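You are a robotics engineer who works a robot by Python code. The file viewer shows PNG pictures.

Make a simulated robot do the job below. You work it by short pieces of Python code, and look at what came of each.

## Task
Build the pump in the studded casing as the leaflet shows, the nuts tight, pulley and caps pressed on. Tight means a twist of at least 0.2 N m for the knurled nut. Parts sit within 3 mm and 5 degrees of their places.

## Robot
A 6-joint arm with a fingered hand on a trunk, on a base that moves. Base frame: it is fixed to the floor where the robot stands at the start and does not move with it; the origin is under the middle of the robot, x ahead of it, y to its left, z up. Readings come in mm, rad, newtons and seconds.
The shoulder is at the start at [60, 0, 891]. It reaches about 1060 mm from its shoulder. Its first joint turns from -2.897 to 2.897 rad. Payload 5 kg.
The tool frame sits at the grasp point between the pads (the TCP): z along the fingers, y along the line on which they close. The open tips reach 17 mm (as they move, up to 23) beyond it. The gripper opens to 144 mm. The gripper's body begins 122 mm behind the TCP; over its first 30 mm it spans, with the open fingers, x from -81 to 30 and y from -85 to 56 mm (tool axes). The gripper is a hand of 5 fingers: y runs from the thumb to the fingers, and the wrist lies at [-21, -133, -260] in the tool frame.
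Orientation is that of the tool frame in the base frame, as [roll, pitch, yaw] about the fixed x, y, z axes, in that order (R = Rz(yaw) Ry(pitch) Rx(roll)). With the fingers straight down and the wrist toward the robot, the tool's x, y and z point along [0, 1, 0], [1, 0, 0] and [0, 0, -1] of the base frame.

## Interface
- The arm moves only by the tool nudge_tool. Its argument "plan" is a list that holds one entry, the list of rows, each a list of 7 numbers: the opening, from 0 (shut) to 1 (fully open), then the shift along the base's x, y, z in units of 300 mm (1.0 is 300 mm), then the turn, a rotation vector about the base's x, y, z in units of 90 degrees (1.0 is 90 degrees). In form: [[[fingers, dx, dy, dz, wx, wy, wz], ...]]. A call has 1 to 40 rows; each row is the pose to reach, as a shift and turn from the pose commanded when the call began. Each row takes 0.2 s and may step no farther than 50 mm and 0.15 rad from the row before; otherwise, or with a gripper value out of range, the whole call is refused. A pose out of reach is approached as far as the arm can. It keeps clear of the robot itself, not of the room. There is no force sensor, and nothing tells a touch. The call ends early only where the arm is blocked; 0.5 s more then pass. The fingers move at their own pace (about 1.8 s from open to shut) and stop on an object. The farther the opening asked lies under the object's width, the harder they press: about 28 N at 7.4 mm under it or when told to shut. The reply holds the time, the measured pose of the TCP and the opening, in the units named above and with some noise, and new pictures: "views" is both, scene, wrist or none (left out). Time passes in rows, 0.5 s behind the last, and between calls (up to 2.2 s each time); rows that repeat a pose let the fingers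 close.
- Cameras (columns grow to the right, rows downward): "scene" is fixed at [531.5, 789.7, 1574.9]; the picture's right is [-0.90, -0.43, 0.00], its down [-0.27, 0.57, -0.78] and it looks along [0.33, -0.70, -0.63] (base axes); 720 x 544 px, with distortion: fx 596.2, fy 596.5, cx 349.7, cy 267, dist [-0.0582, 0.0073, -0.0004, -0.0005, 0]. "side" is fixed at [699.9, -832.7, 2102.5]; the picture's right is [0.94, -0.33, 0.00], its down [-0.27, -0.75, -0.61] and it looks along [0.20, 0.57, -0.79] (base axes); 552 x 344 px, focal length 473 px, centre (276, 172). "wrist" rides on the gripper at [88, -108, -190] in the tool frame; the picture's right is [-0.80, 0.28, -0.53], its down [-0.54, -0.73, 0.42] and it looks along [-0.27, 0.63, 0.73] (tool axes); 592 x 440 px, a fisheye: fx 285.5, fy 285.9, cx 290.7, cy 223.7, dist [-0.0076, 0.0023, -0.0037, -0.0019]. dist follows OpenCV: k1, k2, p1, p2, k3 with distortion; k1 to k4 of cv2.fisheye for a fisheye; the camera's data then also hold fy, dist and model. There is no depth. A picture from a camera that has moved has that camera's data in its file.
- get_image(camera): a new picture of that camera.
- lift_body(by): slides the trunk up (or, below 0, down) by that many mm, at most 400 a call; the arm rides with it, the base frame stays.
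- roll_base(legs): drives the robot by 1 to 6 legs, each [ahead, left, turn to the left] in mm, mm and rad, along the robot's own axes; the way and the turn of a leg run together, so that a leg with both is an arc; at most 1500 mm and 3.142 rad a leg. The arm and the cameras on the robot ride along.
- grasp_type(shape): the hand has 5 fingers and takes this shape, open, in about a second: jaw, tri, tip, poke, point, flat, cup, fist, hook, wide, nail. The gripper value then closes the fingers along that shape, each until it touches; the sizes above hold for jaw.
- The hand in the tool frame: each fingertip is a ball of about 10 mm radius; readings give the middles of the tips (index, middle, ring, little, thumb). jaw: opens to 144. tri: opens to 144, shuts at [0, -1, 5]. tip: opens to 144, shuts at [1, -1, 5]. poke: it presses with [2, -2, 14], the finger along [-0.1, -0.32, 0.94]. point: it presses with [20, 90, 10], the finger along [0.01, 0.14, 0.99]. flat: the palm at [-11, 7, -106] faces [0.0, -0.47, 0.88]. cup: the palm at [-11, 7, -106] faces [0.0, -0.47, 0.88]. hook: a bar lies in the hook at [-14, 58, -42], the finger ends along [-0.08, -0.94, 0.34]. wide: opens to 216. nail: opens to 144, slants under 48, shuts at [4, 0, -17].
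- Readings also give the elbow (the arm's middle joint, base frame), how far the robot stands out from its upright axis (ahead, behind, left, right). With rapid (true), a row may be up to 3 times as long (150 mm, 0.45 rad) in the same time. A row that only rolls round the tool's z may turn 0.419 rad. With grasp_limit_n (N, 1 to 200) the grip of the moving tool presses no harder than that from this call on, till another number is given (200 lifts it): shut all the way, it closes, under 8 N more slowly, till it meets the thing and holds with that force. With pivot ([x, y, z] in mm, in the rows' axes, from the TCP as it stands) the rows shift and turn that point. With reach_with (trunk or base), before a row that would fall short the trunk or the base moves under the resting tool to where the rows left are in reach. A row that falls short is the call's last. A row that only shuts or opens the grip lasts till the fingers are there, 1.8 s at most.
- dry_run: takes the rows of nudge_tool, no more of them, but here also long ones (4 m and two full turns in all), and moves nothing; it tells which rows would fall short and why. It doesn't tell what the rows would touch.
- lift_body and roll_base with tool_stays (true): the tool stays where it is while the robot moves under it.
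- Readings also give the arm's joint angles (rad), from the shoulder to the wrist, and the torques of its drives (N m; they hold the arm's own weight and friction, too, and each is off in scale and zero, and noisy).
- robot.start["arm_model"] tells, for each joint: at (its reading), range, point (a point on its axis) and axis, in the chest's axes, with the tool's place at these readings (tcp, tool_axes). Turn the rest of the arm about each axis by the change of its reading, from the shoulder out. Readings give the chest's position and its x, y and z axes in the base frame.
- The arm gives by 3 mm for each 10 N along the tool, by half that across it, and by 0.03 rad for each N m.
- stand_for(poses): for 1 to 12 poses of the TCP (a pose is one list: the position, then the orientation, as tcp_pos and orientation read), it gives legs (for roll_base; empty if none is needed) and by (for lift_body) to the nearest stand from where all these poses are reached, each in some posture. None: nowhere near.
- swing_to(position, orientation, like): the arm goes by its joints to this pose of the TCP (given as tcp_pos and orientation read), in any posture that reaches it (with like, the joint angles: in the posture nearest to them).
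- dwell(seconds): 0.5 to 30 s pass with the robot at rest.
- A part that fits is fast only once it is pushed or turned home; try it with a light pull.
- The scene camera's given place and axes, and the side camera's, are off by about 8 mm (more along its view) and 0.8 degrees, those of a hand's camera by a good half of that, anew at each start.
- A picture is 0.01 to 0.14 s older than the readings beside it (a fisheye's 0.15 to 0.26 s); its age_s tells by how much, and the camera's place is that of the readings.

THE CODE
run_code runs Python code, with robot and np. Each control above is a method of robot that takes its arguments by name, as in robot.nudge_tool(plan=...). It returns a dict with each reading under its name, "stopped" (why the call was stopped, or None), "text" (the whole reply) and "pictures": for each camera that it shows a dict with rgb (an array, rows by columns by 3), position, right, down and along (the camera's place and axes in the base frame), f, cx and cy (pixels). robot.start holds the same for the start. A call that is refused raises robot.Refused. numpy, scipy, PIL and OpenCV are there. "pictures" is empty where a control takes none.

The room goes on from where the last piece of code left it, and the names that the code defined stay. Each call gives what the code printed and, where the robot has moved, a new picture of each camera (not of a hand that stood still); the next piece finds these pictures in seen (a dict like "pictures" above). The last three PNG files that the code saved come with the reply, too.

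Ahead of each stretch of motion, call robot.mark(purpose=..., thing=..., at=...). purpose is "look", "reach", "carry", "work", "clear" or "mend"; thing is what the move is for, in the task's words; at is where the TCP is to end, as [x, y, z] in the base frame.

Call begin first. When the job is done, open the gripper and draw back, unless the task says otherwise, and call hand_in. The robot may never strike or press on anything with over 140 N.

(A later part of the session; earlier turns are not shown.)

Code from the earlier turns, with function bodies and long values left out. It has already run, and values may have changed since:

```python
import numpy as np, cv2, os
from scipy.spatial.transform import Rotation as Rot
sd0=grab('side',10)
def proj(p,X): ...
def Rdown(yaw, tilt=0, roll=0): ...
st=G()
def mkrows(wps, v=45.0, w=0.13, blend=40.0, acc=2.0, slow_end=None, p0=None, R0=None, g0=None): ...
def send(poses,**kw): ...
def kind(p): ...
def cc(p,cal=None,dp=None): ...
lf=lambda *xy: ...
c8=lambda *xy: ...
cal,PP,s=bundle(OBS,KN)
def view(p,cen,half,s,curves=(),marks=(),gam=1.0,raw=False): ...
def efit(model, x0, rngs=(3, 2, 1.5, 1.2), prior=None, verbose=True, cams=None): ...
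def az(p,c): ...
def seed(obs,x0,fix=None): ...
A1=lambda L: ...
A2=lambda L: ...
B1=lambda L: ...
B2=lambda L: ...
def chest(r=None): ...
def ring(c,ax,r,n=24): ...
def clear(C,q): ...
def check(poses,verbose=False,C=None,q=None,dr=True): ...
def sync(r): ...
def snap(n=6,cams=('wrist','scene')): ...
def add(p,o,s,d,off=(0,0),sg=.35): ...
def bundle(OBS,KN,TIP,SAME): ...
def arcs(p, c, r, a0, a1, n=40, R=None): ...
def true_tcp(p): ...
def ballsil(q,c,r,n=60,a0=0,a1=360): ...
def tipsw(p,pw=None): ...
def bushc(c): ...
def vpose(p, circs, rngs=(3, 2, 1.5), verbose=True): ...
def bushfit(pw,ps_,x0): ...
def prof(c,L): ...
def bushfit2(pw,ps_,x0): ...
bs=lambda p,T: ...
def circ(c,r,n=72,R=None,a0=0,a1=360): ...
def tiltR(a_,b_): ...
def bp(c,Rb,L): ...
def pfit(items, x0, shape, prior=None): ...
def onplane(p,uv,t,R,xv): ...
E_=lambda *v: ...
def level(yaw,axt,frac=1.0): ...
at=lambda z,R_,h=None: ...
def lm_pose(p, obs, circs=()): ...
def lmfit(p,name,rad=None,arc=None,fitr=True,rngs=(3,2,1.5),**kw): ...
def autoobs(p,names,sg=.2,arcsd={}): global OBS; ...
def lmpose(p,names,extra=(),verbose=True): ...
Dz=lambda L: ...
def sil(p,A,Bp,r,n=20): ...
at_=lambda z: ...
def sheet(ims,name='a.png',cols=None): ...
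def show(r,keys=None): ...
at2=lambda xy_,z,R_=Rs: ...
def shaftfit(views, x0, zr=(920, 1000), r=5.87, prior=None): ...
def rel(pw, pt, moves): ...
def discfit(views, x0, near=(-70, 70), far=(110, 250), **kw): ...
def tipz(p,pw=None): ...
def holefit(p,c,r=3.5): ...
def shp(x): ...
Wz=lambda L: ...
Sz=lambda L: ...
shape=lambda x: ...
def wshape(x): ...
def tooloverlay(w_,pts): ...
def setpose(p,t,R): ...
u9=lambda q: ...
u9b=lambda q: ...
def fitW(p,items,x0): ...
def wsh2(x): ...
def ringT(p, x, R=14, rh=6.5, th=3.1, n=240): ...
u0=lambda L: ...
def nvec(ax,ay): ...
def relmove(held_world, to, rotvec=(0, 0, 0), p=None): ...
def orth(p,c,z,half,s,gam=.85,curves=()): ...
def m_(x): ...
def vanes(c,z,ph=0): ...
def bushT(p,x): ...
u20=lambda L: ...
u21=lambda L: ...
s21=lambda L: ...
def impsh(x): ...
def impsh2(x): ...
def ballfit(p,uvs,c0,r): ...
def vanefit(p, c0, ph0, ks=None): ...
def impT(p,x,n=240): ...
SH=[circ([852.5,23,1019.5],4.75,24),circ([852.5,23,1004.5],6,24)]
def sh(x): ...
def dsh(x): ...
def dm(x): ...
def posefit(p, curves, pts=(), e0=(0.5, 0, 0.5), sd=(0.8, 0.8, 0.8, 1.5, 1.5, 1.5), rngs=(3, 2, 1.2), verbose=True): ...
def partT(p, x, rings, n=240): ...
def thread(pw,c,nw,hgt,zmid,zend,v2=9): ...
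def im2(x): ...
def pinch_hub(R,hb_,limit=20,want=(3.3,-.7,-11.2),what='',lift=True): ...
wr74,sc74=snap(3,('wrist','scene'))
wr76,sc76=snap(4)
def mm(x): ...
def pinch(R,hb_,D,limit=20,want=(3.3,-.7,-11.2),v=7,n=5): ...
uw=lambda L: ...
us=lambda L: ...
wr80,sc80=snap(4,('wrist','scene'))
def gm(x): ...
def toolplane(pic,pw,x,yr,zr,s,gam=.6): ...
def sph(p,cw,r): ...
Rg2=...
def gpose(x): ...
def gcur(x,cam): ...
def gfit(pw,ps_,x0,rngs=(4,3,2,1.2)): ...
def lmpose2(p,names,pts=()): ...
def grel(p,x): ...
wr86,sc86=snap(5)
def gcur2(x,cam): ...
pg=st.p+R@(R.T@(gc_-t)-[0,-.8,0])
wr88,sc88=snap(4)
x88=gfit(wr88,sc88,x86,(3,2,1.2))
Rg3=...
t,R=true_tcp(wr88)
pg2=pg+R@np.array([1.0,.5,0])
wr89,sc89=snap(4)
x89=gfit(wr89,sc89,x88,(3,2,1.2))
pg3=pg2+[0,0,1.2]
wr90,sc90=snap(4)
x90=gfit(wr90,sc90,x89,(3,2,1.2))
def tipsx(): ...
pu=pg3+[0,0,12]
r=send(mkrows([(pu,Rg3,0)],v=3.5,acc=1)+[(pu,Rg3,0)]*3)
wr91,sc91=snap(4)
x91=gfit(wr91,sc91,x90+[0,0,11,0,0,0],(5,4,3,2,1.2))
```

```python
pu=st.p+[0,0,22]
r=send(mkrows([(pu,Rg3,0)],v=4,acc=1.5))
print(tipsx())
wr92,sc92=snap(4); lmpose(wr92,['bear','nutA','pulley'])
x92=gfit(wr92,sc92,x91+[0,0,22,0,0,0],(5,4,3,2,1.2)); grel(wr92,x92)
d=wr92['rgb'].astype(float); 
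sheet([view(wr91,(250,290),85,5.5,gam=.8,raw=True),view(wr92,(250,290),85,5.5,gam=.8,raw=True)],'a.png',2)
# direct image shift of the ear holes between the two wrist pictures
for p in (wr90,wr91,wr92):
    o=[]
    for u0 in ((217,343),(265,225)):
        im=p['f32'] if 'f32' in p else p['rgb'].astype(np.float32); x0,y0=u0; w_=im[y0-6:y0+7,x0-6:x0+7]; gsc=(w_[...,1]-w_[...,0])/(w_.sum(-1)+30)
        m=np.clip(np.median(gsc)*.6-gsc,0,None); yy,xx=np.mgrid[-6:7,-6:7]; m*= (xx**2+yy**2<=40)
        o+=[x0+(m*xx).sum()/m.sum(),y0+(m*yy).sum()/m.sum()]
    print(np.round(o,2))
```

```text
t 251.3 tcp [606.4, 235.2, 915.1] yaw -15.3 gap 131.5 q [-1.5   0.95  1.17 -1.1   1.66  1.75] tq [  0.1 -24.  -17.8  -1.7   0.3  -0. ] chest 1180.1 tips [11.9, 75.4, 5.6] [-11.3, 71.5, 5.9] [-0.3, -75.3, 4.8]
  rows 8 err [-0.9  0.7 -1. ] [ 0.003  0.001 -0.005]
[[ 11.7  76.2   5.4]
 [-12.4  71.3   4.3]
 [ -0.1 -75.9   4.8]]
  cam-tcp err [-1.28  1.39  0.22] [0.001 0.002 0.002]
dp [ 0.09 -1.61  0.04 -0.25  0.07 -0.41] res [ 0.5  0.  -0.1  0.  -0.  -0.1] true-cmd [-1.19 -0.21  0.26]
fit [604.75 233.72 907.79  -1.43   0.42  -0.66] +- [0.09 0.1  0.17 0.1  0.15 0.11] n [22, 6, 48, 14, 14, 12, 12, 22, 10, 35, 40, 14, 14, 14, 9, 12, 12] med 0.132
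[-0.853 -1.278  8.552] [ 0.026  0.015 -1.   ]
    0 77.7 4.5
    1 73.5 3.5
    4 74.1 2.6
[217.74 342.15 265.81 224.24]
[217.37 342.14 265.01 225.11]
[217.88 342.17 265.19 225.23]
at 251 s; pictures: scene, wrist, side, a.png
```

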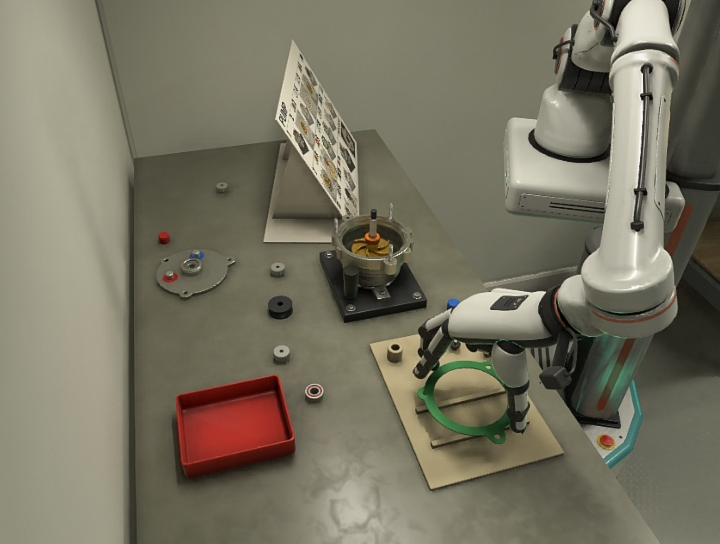

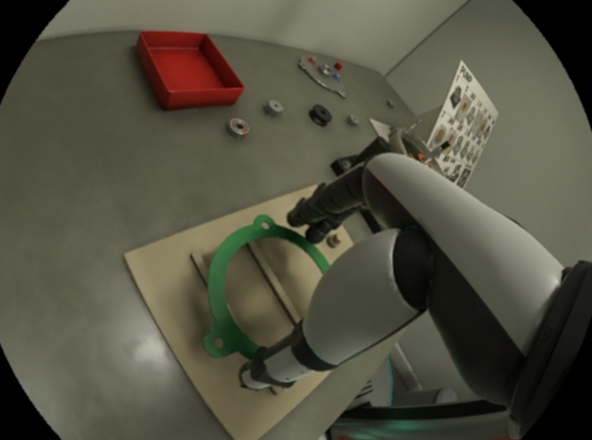

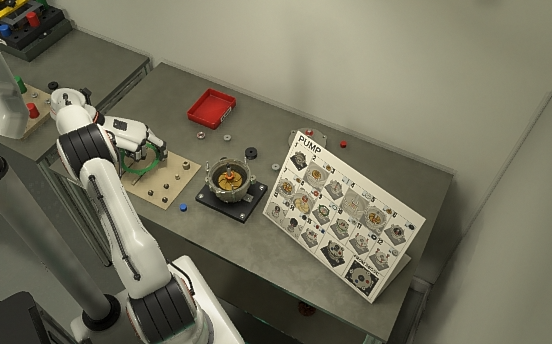

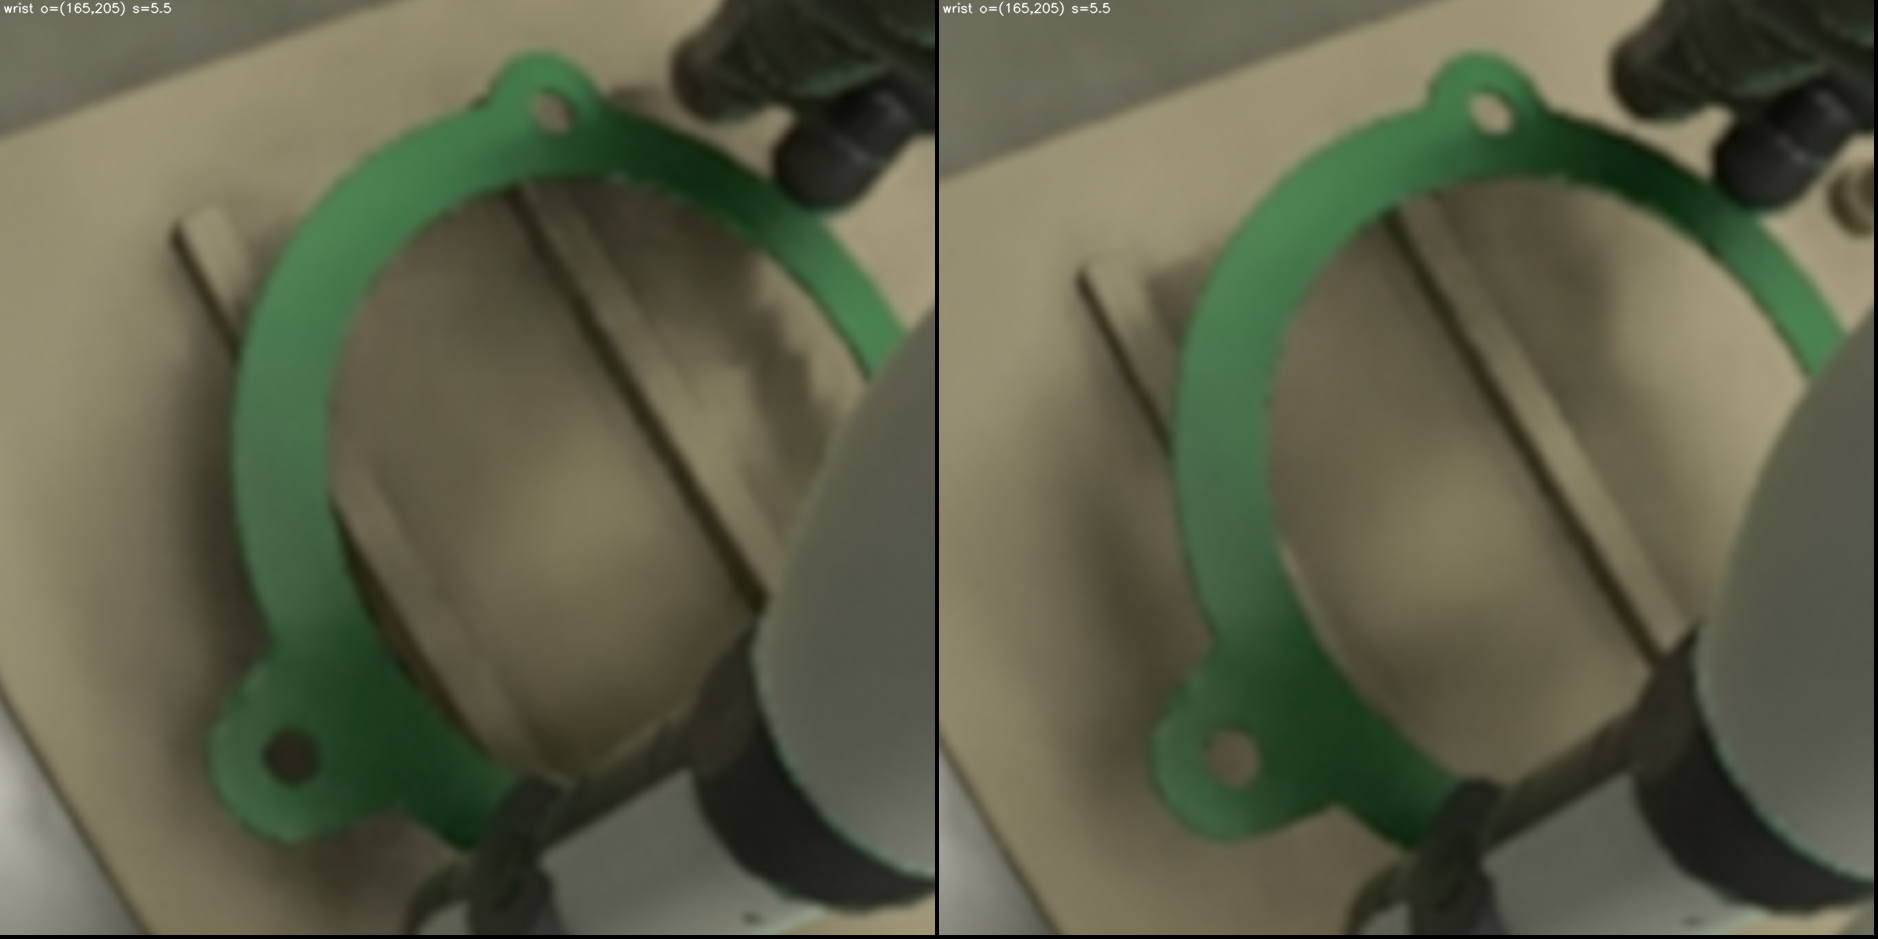

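```python
def studc(p,s,r=3.,z0=966,z1=999.2,n=10):
    c_=np.array(cc(p)['position']); d=np.array([s[0]-c_[0],s[1]-c_[1],0]); d/=np.linalg.norm(d); e=np.array([-d[1],d[0],0])
    zs=np.linspace(z0,z1,n); return [np.array([[s[0],s[1],z] for z in zs])+sg*r*e for sg in (1,-1)]
ims=[]
for k in ('stud1','stud2','stud3'):
    s=PP[k]
    for p in (sc86,wr76,wr80,wr74,sd0):
        try:
            hs=22 if kind(p)!='wrist' else 30
            if p is wr76: hs=40
            ims.append(view(p,(s[0],s[1],984),hs,180/hs,studc(p,s)+[circ(s,3,14)],gam=.8))
        except Exception as e: print(e)
sheet(ims,'a.png',5)
```

```text
at 251 s; pictures: a.png
```

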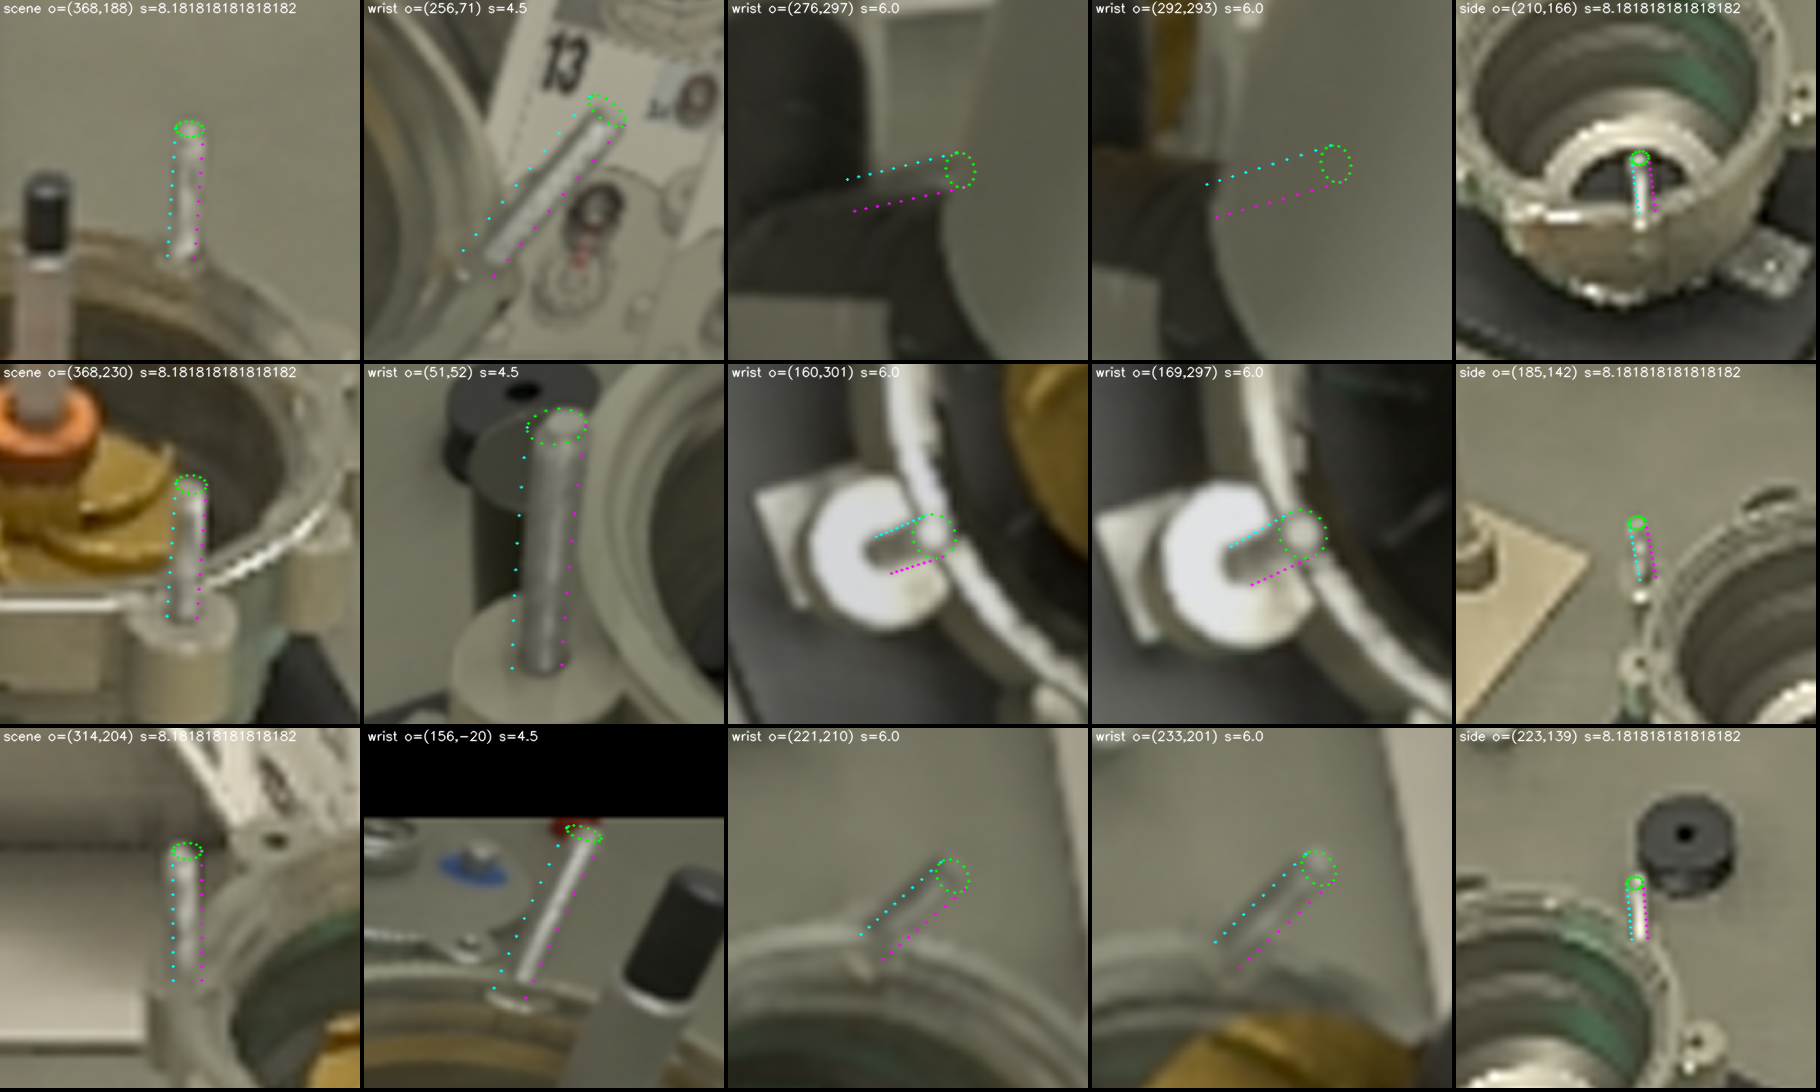

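```python
def gmove(pw,x,to,yaw=0.2):
    c,M=gpose(x); D=Rot.from_euler('z',yaw,degrees=True).as_matrix()@M.T
    return relmove(c,to,Rot.from_matrix(D).as_rotvec(),pw)
pT,RT=gmove(wr92,x92,[852.4,23.1,1005]); pT-=[1.5,0,.3]
print(pT)
ps=mkrows([(st.p+[8,-6,125],None,0),(pT+[0,0,36],RT,0),(pT,RT,0)],v=24,blend=[70,14],acc=4,slow_end=(15,6))
check(ps)
P_=np.array([p for p,_,_ in ps]); print(P_.round(0))
r=send(ps+[ps[-1]])
wr93,sc93=snap(5); lmpose(wr93,['nutA','nutB','pulley','bear','bolt2','bolt3'])
x93=gfit(wr93,sc93,[852.4,23.1,1005,0,0,.2],(4,3,2,1.2)); grel(wr93,x93)
sheet([view(wr93,(250,290),100,4.5,gcur(x93,'w'),gam=.8),view(sc93,(852,23,1000),(60,50),7.5,gcur(x93,'s'))],'a.png',2)
```

```text
[ 853.353   23.646 1013.031]
n 26 min clear [268  87 360] max dq 0.08 min|q6| 1.18 q end [-1.06  0.26  0.    2.03 -1.14  1.18  1.77]
every row is in reach
[[ 607.  234.  919.]
 [ 608.  234.  928.]
 [ 609.  233.  943.]
 [ 610.  232.  963.]
 [ 612.  231.  987.]
 [ 618.  226. 1010.]
 [ 629.  216. 1028.]
 [ 645.  203. 1038.]
 [ 663.  187. 1042.]
 [ 681.  172. 1043.]
 [ 699.  157. 1044.]
 [ 717.  141. 1044.]
 [ 735.  126. 1045.]
 [ 753.  110. 1046.]
 [ 771.   95. 1046.]
 [ 789.   79. 1047.]
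 [ 807.   64. 1047.]
 [ 825.   48. 1048.]
 [ 843.   33. 1049.]
 [ 853.   24. 1041.]
 [ 853.   24. 1031.]
 [ 853.   24. 1025.]
 [ 853.   24. 1020.]
 [ 853.   24. 1016.]
 [ 853.   24. 1014.]
 [ 853.   24. 1013.]]
t 257.2 tcp [855.4, 23.7, 1016.2] yaw -14.1 gap 96.5 q [-1.07  0.26  2.03 -1.15  1.2   1.76] tq [ -0.8 -13.  -14.2  -0.7  -0.    0. ] chest 1180.7 tips [13.0, 55.8, 5.9] [-13.3, 48.9, 4.8] [0.5, -66.0, 3.3]
  rows 27 err [2.  0.1 3.2] [-0.006 -0.006  0.001]
  cam-tcp err [ 1.33 -0.41  4.04] [-0.006 -0.006  0.002]
dp [ 0.58  0.12 -1.11 -0.23 -0.05  0.14] res [-0.1 -0.  -0.1  0.1 -0.  -0.   0.1 -0.  -0.  -0.1  0.1  0. ] true-cmd [ 1.91 -0.29  2.92]
fit [ 847.81   25.44 1000.06    0.16   -0.05   -0.12] +- [0.11 0.09 0.16 0.13 0.15 0.11] n [22, 4, 48, 14, 14, 12, 12, 22, 10, 23, 40, 14, 14, 14, 12, 12, 12] med 0.148
[-0.13  -8.128 15.702] [ 0.019  0.025 -1.   ]
    0 65.0 11.6
    1 58.3 12.1
    4 58.2 11.0
at 257 s; pictures: scene, wrist, side, a.png
```

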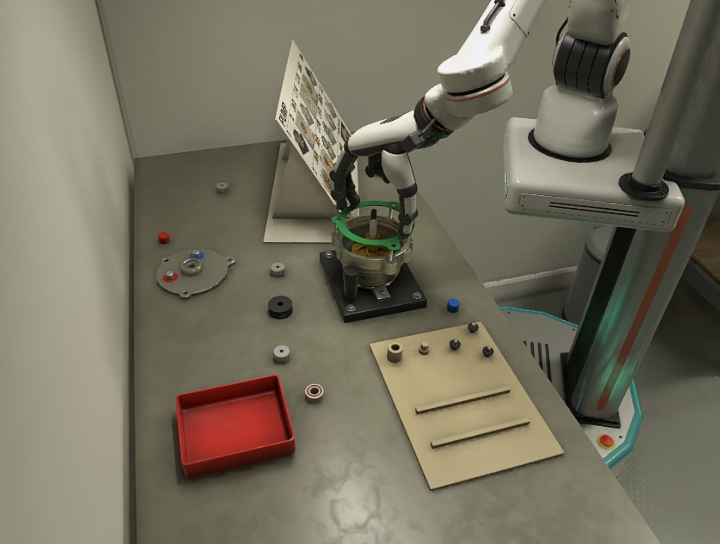

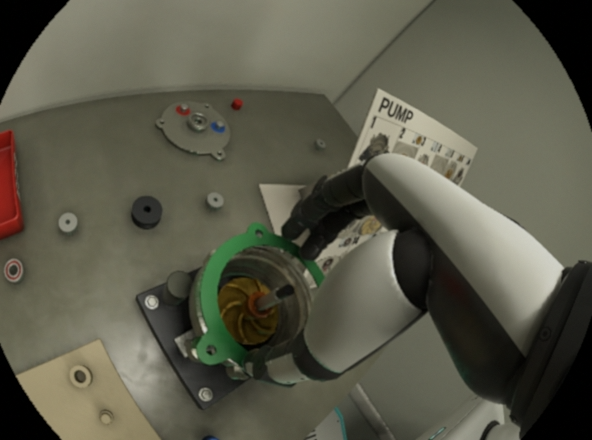

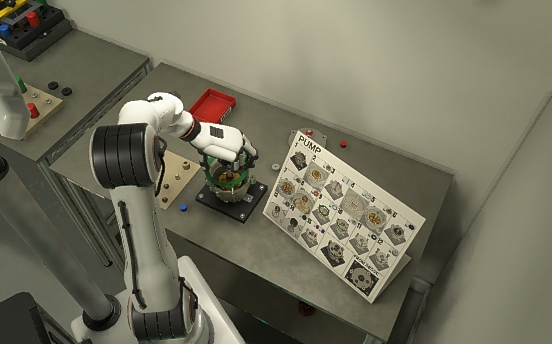

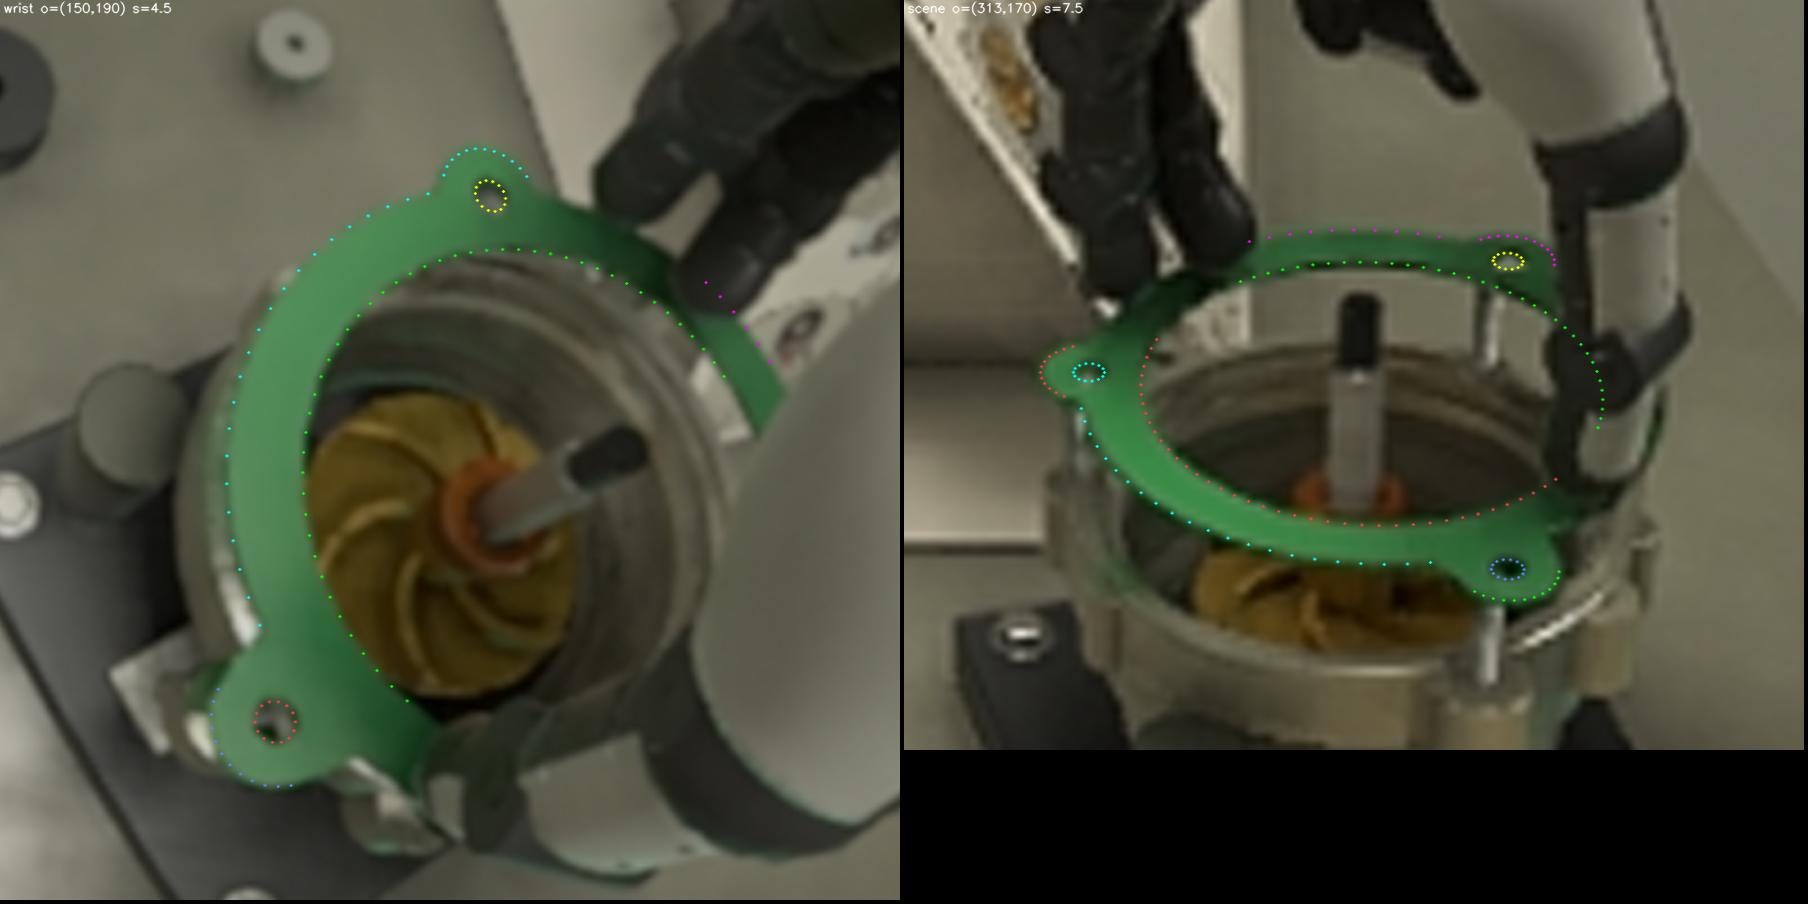

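```python
robot.mark(purpose="mend",thing="green gasket",at=list(st.p+[5,-2.5,1]))
d=np.array([852.4,23.1,0])-np.r_[x93[:2],0]; d*=1+0.8/np.linalg.norm(d); print(d)
p0=st.p.copy(); Rr=st.R.copy()
ps=[(p0+d*k/6+[0,0,min(.8,.4*k)],Rot.from_euler('z',.3*k/6,degrees=True).as_matrix()@Rr,0) for k in range(1,7)]
r=send(ps)
wr94,sc94=snap(2); lmpose(wr94,['nutA','nutB','pulley','bear','bolt2','bolt3'])
sheet([view(wr94,(250,290),100,4.5,gam=.8),view(sc94,(852,23,1000),(60,50),7.5)],'a.png',2)
```

```text
[ 5.303 -2.703  0.   ]
t 258.9 tcp [858.2, 20.2, 1013.7] yaw -14.3 gap 72.8 q [-1.05  0.26  2.04 -1.14  1.18  1.76] tq [  0.8 -14.9 -17.4  -1.6   0.1  -0. ] chest 1180.6 tips [12.7, 34.6, 5.0] [-13.4, 25.2, 5.1] [0.5, -66.0, 3.3]
  rows 6 err [-0.5 -0.7 -0.1] [-0.004 -0.002 -0.008]
  cam-tcp err [-1.32  0.88 -0.39] [-0.002  0.    -0.004]
dp [ 2.02 -1.42  0.1  -0.99 -1.37  0.98] res [-0.1 -0.  -0.  -0.  -0.1 -0.1  0.2 -0.   0.1 -0.   0.1  0.1] true-cmd [ 0.7  -0.53 -0.28]
at 261 s; pictures: scene, wrist, side, a.png
```

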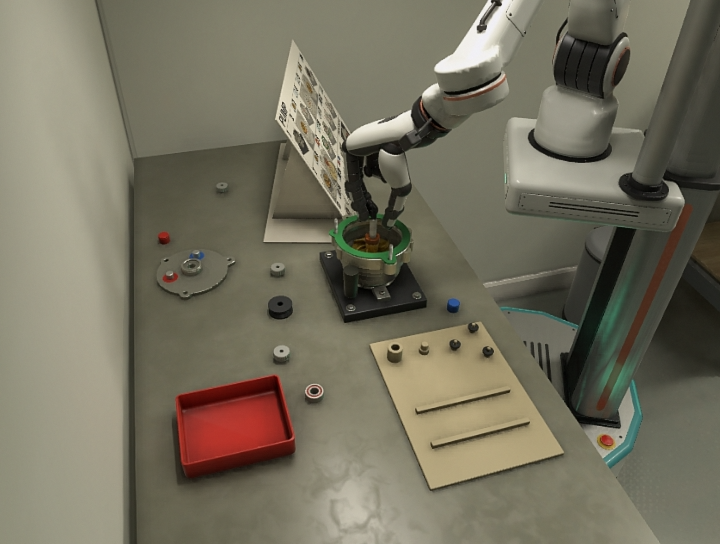

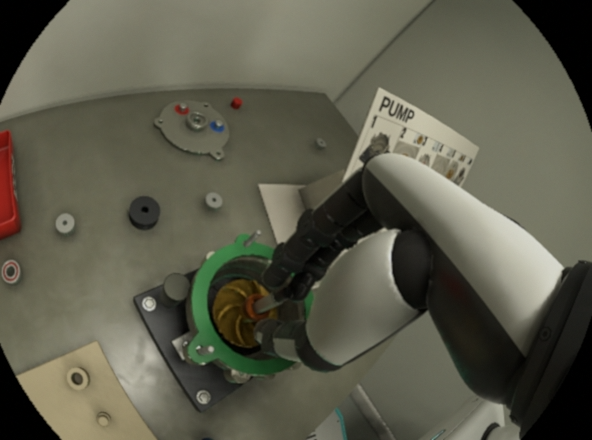

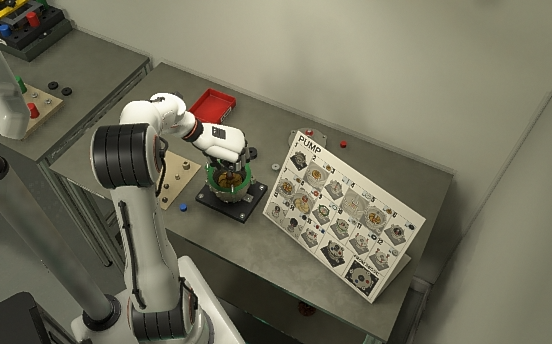

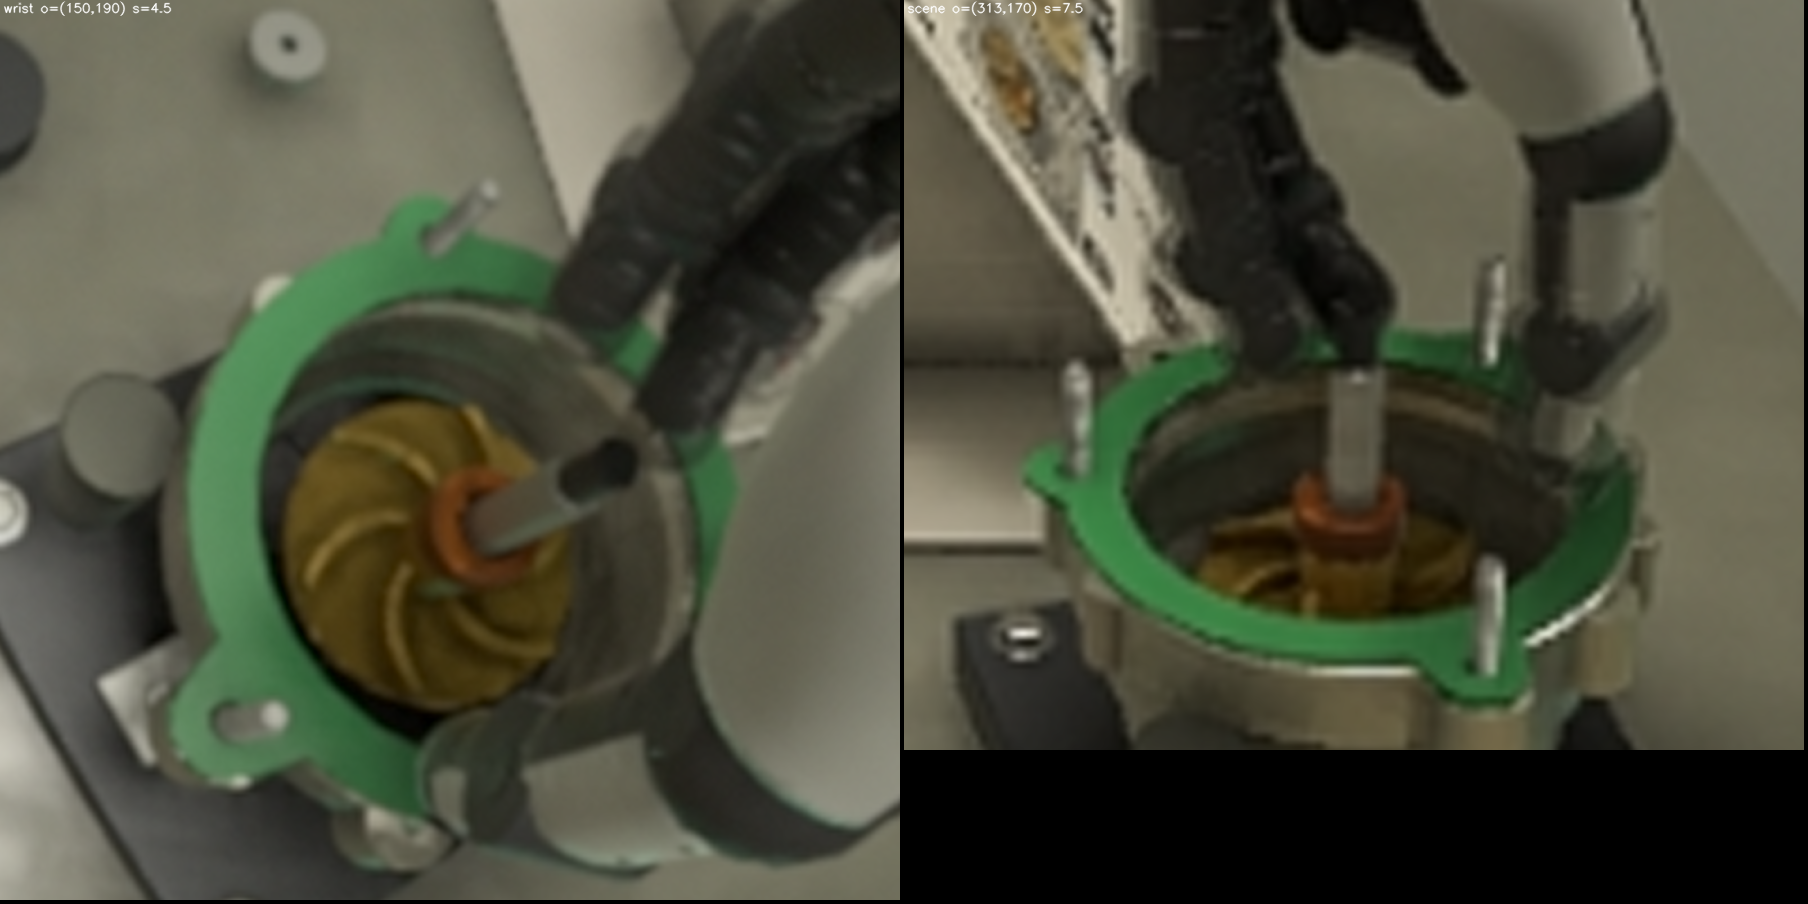

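```python
robot.mark(purpose="clear",thing="green gasket",at=list(st.p+[10,10,40]))
p0=st.p.copy(); Rr=st.R.copy()
ps=[(p0,Rr,62)]*3+mkrows([(p0+[4,4,40],Rr,62)],v=20,acc=1.5,g0=62)
r=send(ps,grasp_limit_n=20)
wr95,sc95=snap(4); lmpose(wr95,['nutA','nutB','pulley','bear','bolt2','bolt3'])
x95=gfit(wr95,sc95,[852.4,23.1,969,0,0,.2],(4,3,2,1.2))
sheet([view(wr95,(852,23,970),80,5.5,SH+[circ([852.5,23.0,965.8],12.8,60)],gam=.8),view(sc95,(852,23,985),(55,45),8,gcur(x95,'s')+SH)],'a.png',2)
```

```text
t 264.5 tcp [864.8, 25.1, 1053.9] yaw -14.3 gap 60.4 q [-1.04  0.2   1.99 -1.13  1.26  1.65] tq [ -0.2 -14.4 -17.9  -1.8   0.   -0. ] chest 1180.7 tips [12.0, 40.7, 5.6] [-13.0, 41.3, 5.4] [-0.2, -42.3, 4.8]
  rows 7 err [2.1 0.2 0.1] [-0.003  0.    -0.008]
  cam-tcp err [-0.24 -0.3   0.4 ] [-0.002  0.    -0.004]
dp [ 1.33  0.42 -0.35  0.18 -1.25  1.27] res [-0.1  0.  -0.1  0.  -0.1 -0.1  0.2 -0.   0.  -0.1  0.   0.1] true-cmd [1.1  0.12 0.04]
fit [853.14  23.23 970.04   0.19   0.09  -0.05] +- [0.11 0.11 0.17 0.13 0.18 0.14] n [22, 6, 48, 12, 11, 12, 11, 22, 9, 34, 39, 10, 10, 10, 12, 12, 12] med 0.147
at 264 s; pictures: scene, wrist, side, a.png
```

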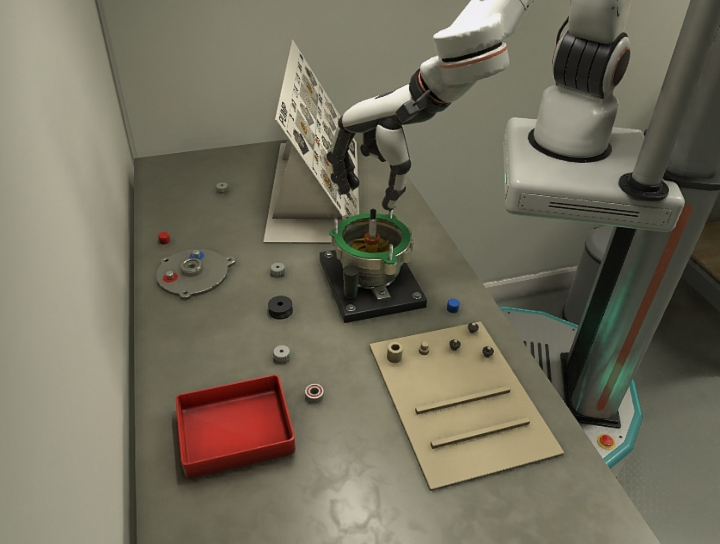

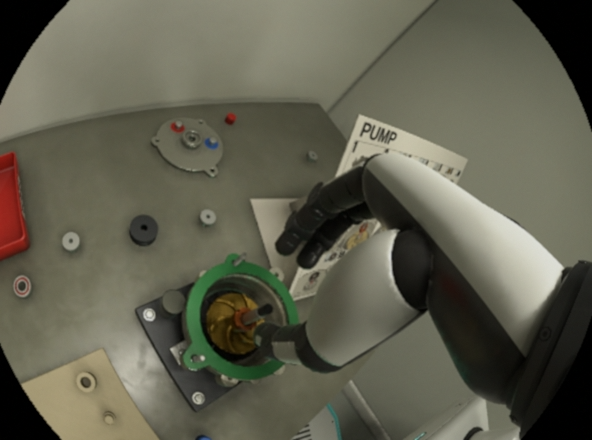

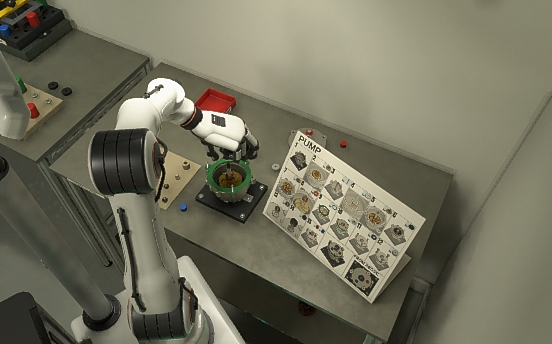

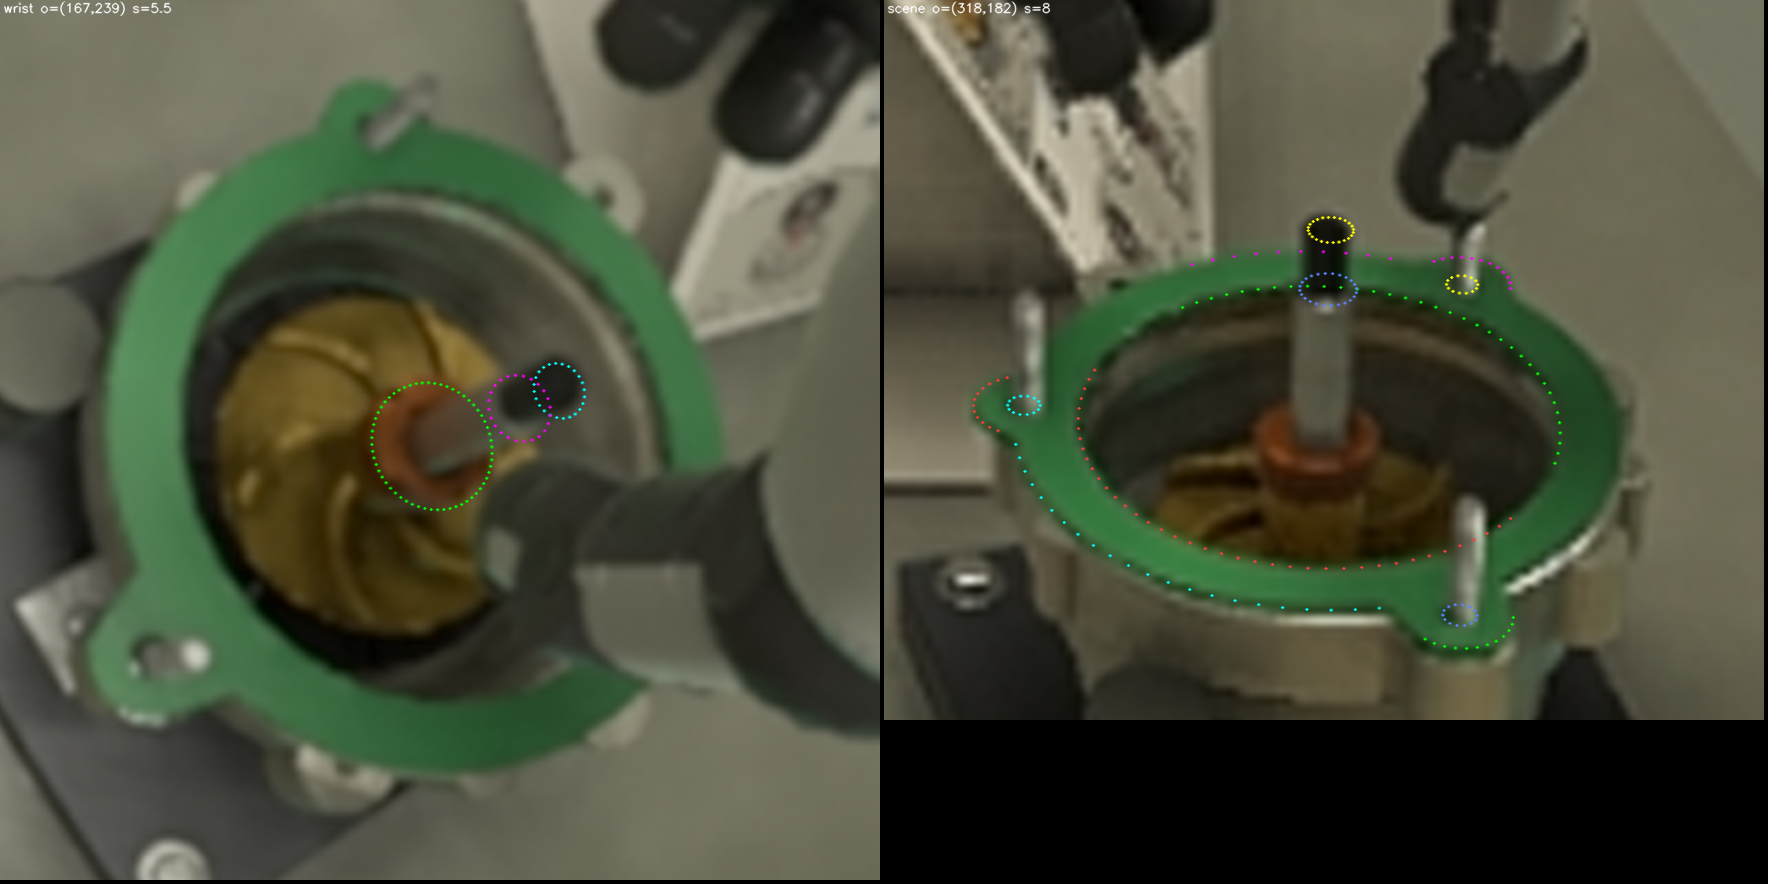

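```python
cvc=np.array([1160.6,146.9,875])
L=[]
for n in range(0,96):
    p=globals().get('wr%d'%n)
    if p is None: continue
    try:
        uv=proj(cc(p),cvc)[0]; d=np.linalg.norm(np.array(p['position'])-cvc)
        if 30<uv[0]<560 and 30<uv[1]<410 and d<330: L.append((n,round(d),uv.round(0),np.array(p['position']).round(0),'dp' in p))
    except Exception as e: pass
for l in L: print(l)
for yaw in (-30,0,25,45,87):
    print('== yaw',yaw)
    ps=mkrows([((1020,130,1050),Rdown(yaw*.6),44),((1160.6,146.9,950),Rdown(yaw),44),((1160.6,146.9,864),Rdown(yaw),44)],v=45)
    q=check(ps)
    ps2=mkrows([((1150,147,1050),Rdown(yaw),44),((852.5,23,1050),Rdown(yaw-95),44),((852.5,23,972),Rdown(yaw-95),44)],v=45,p0=ps[-1][0],R0=ps[-1][1])
    check(ps2,q=q,dr=False)
```

```text
(4, 253, array([142., 406.]), array([1203.,  139., 1124.]), True)
== yaw -30
n 12 min clear [105  53  22] max dq 0.21 min|q6| 1.25 q end [-0.7   1.32  0.    0.6  -1.11  1.47  1.3 ]
every row is in reach
n 20 min clear [109  36  22] max dq 0.18 min|q6| 1.48 q end [-0.81  0.76  0.    1.36 -0.62  2.05  2.54]
== yaw 0
n 12 min clear [77 51 39] max dq 0.13 min|q6| 0.84 q end [-0.65  1.06  0.    1.1  -1.02  0.84  1.24]
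every row is in reach
n 20 min clear [81 28 40] max dq 0.15 min|q6| 0.85 q end [-0.91  0.71  0.    1.44 -0.83  1.97  2.24]
== yaw 25
n 12 min clear [27 50 29] max dq 0.17 min|q6| 0.44 q end [-0.57  0.98  0.    1.25 -0.79  0.44  0.85]
every row is in reach
n 20 min clear [27 25 30] max dq 0.2 min|q6| 0.45 q end [-0.99  0.62  0.    1.59 -0.93  1.78  2.07]
== yaw 45
n 13 min clear [-4 38 20] max dq 0.28 min|q6| 0.3 q end [-0.5   0.97  0.    1.26 -0.02  0.3  -0.15]
every row is in reach
n 20 min clear [ 0 25 20] max dq 0.32 min|q6| 0.32 q end [-1.04  0.53  0.    1.74 -1.    1.57  1.97]
== yaw 87
n 18 min clear [17 30 10] max dq 0.4 min|q6| 0.43 q end [-0.38  1.15  0.    0.93  0.5   0.88 -1.57]
every row is in reach
n 20 min clear [25 29 10] max dq 0.43 min|q6| 0.42 q end [-1.05  0.31  0.    2.08 -1.16  1.04  1.8 ]
at 264 s; pictures: scene, wrist, side
```

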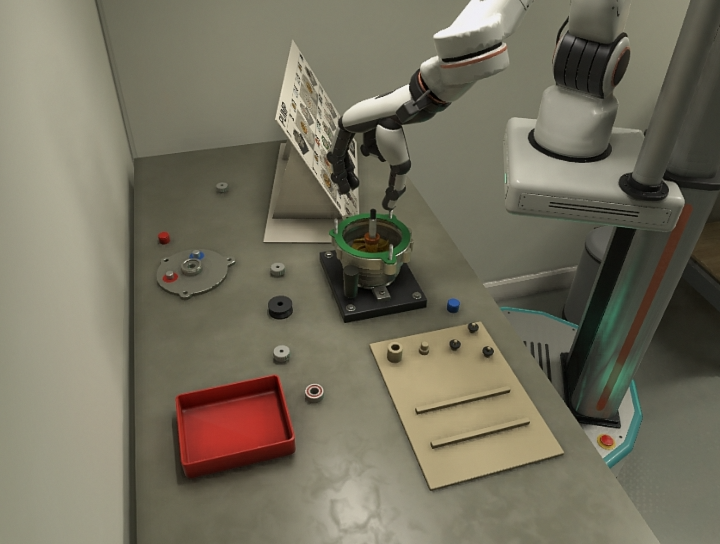

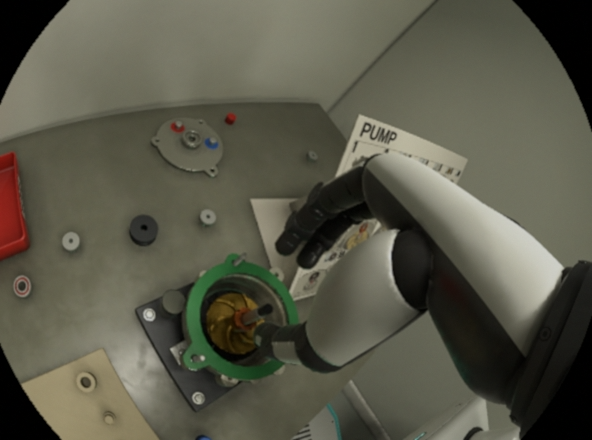

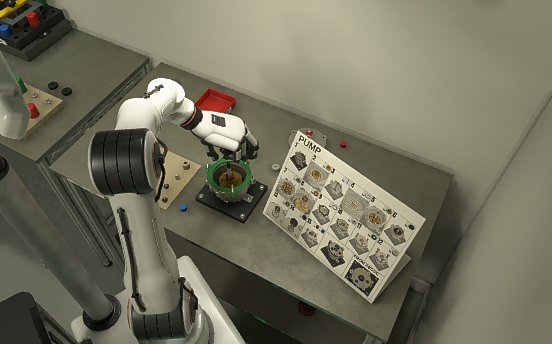

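```python
names=[k for k in globals() if k.startswith('wr') and isinstance(globals()[k],dict) and 'rgb' in globals()[k]]
L=[]
for k in names:
    p=globals()[k]; uv=proj(cc(p),cvc)[0]; d=np.linalg.norm(np.array(p['position'])-cvc)
    if 20<uv[0]<570 and 20<uv[1]<425: L.append((round(d),k,uv.round(0),np.array(p['position']).round(0)))
L.sort(key=lambda l:l[0]); print(L[:8])
ims=[view(globals()[l[1]],cvc,int(90*285/l[0]),300/int(90*285/l[0]),gam=.8) for l in L[:4]]+[view(sc95,cvc,42,7,gam=.8),view(wr76,cvc+[0,0,0],45,6.5,gam=.8)]
sheet(ims,'a.png',3)
```

```text
[(183, 'wr18', array([162., 425.]), array([1205.,  147., 1052.])), (185, 'wr19', array([162., 424.]), array([1205.,  148., 1055.])), (193, 'wr20', array([159., 421.]), array([1205.,  146., 1062.])), (198, 'wr8', array([157., 424.]), array([1204.,  152., 1068.])), (200, 'wr9', array([157., 424.]), array([1204.,  152., 1070.])), (208, 'wr10', array([154., 420.]), array([1203.,  149., 1079.])), (231, 'wr6', array([150., 415.]), array([1204.,  148., 1102.])), (245, 'wr11', array([150., 411.]), array([1208.,  144., 1115.]))]
at 264 s; pictures: a.png
```

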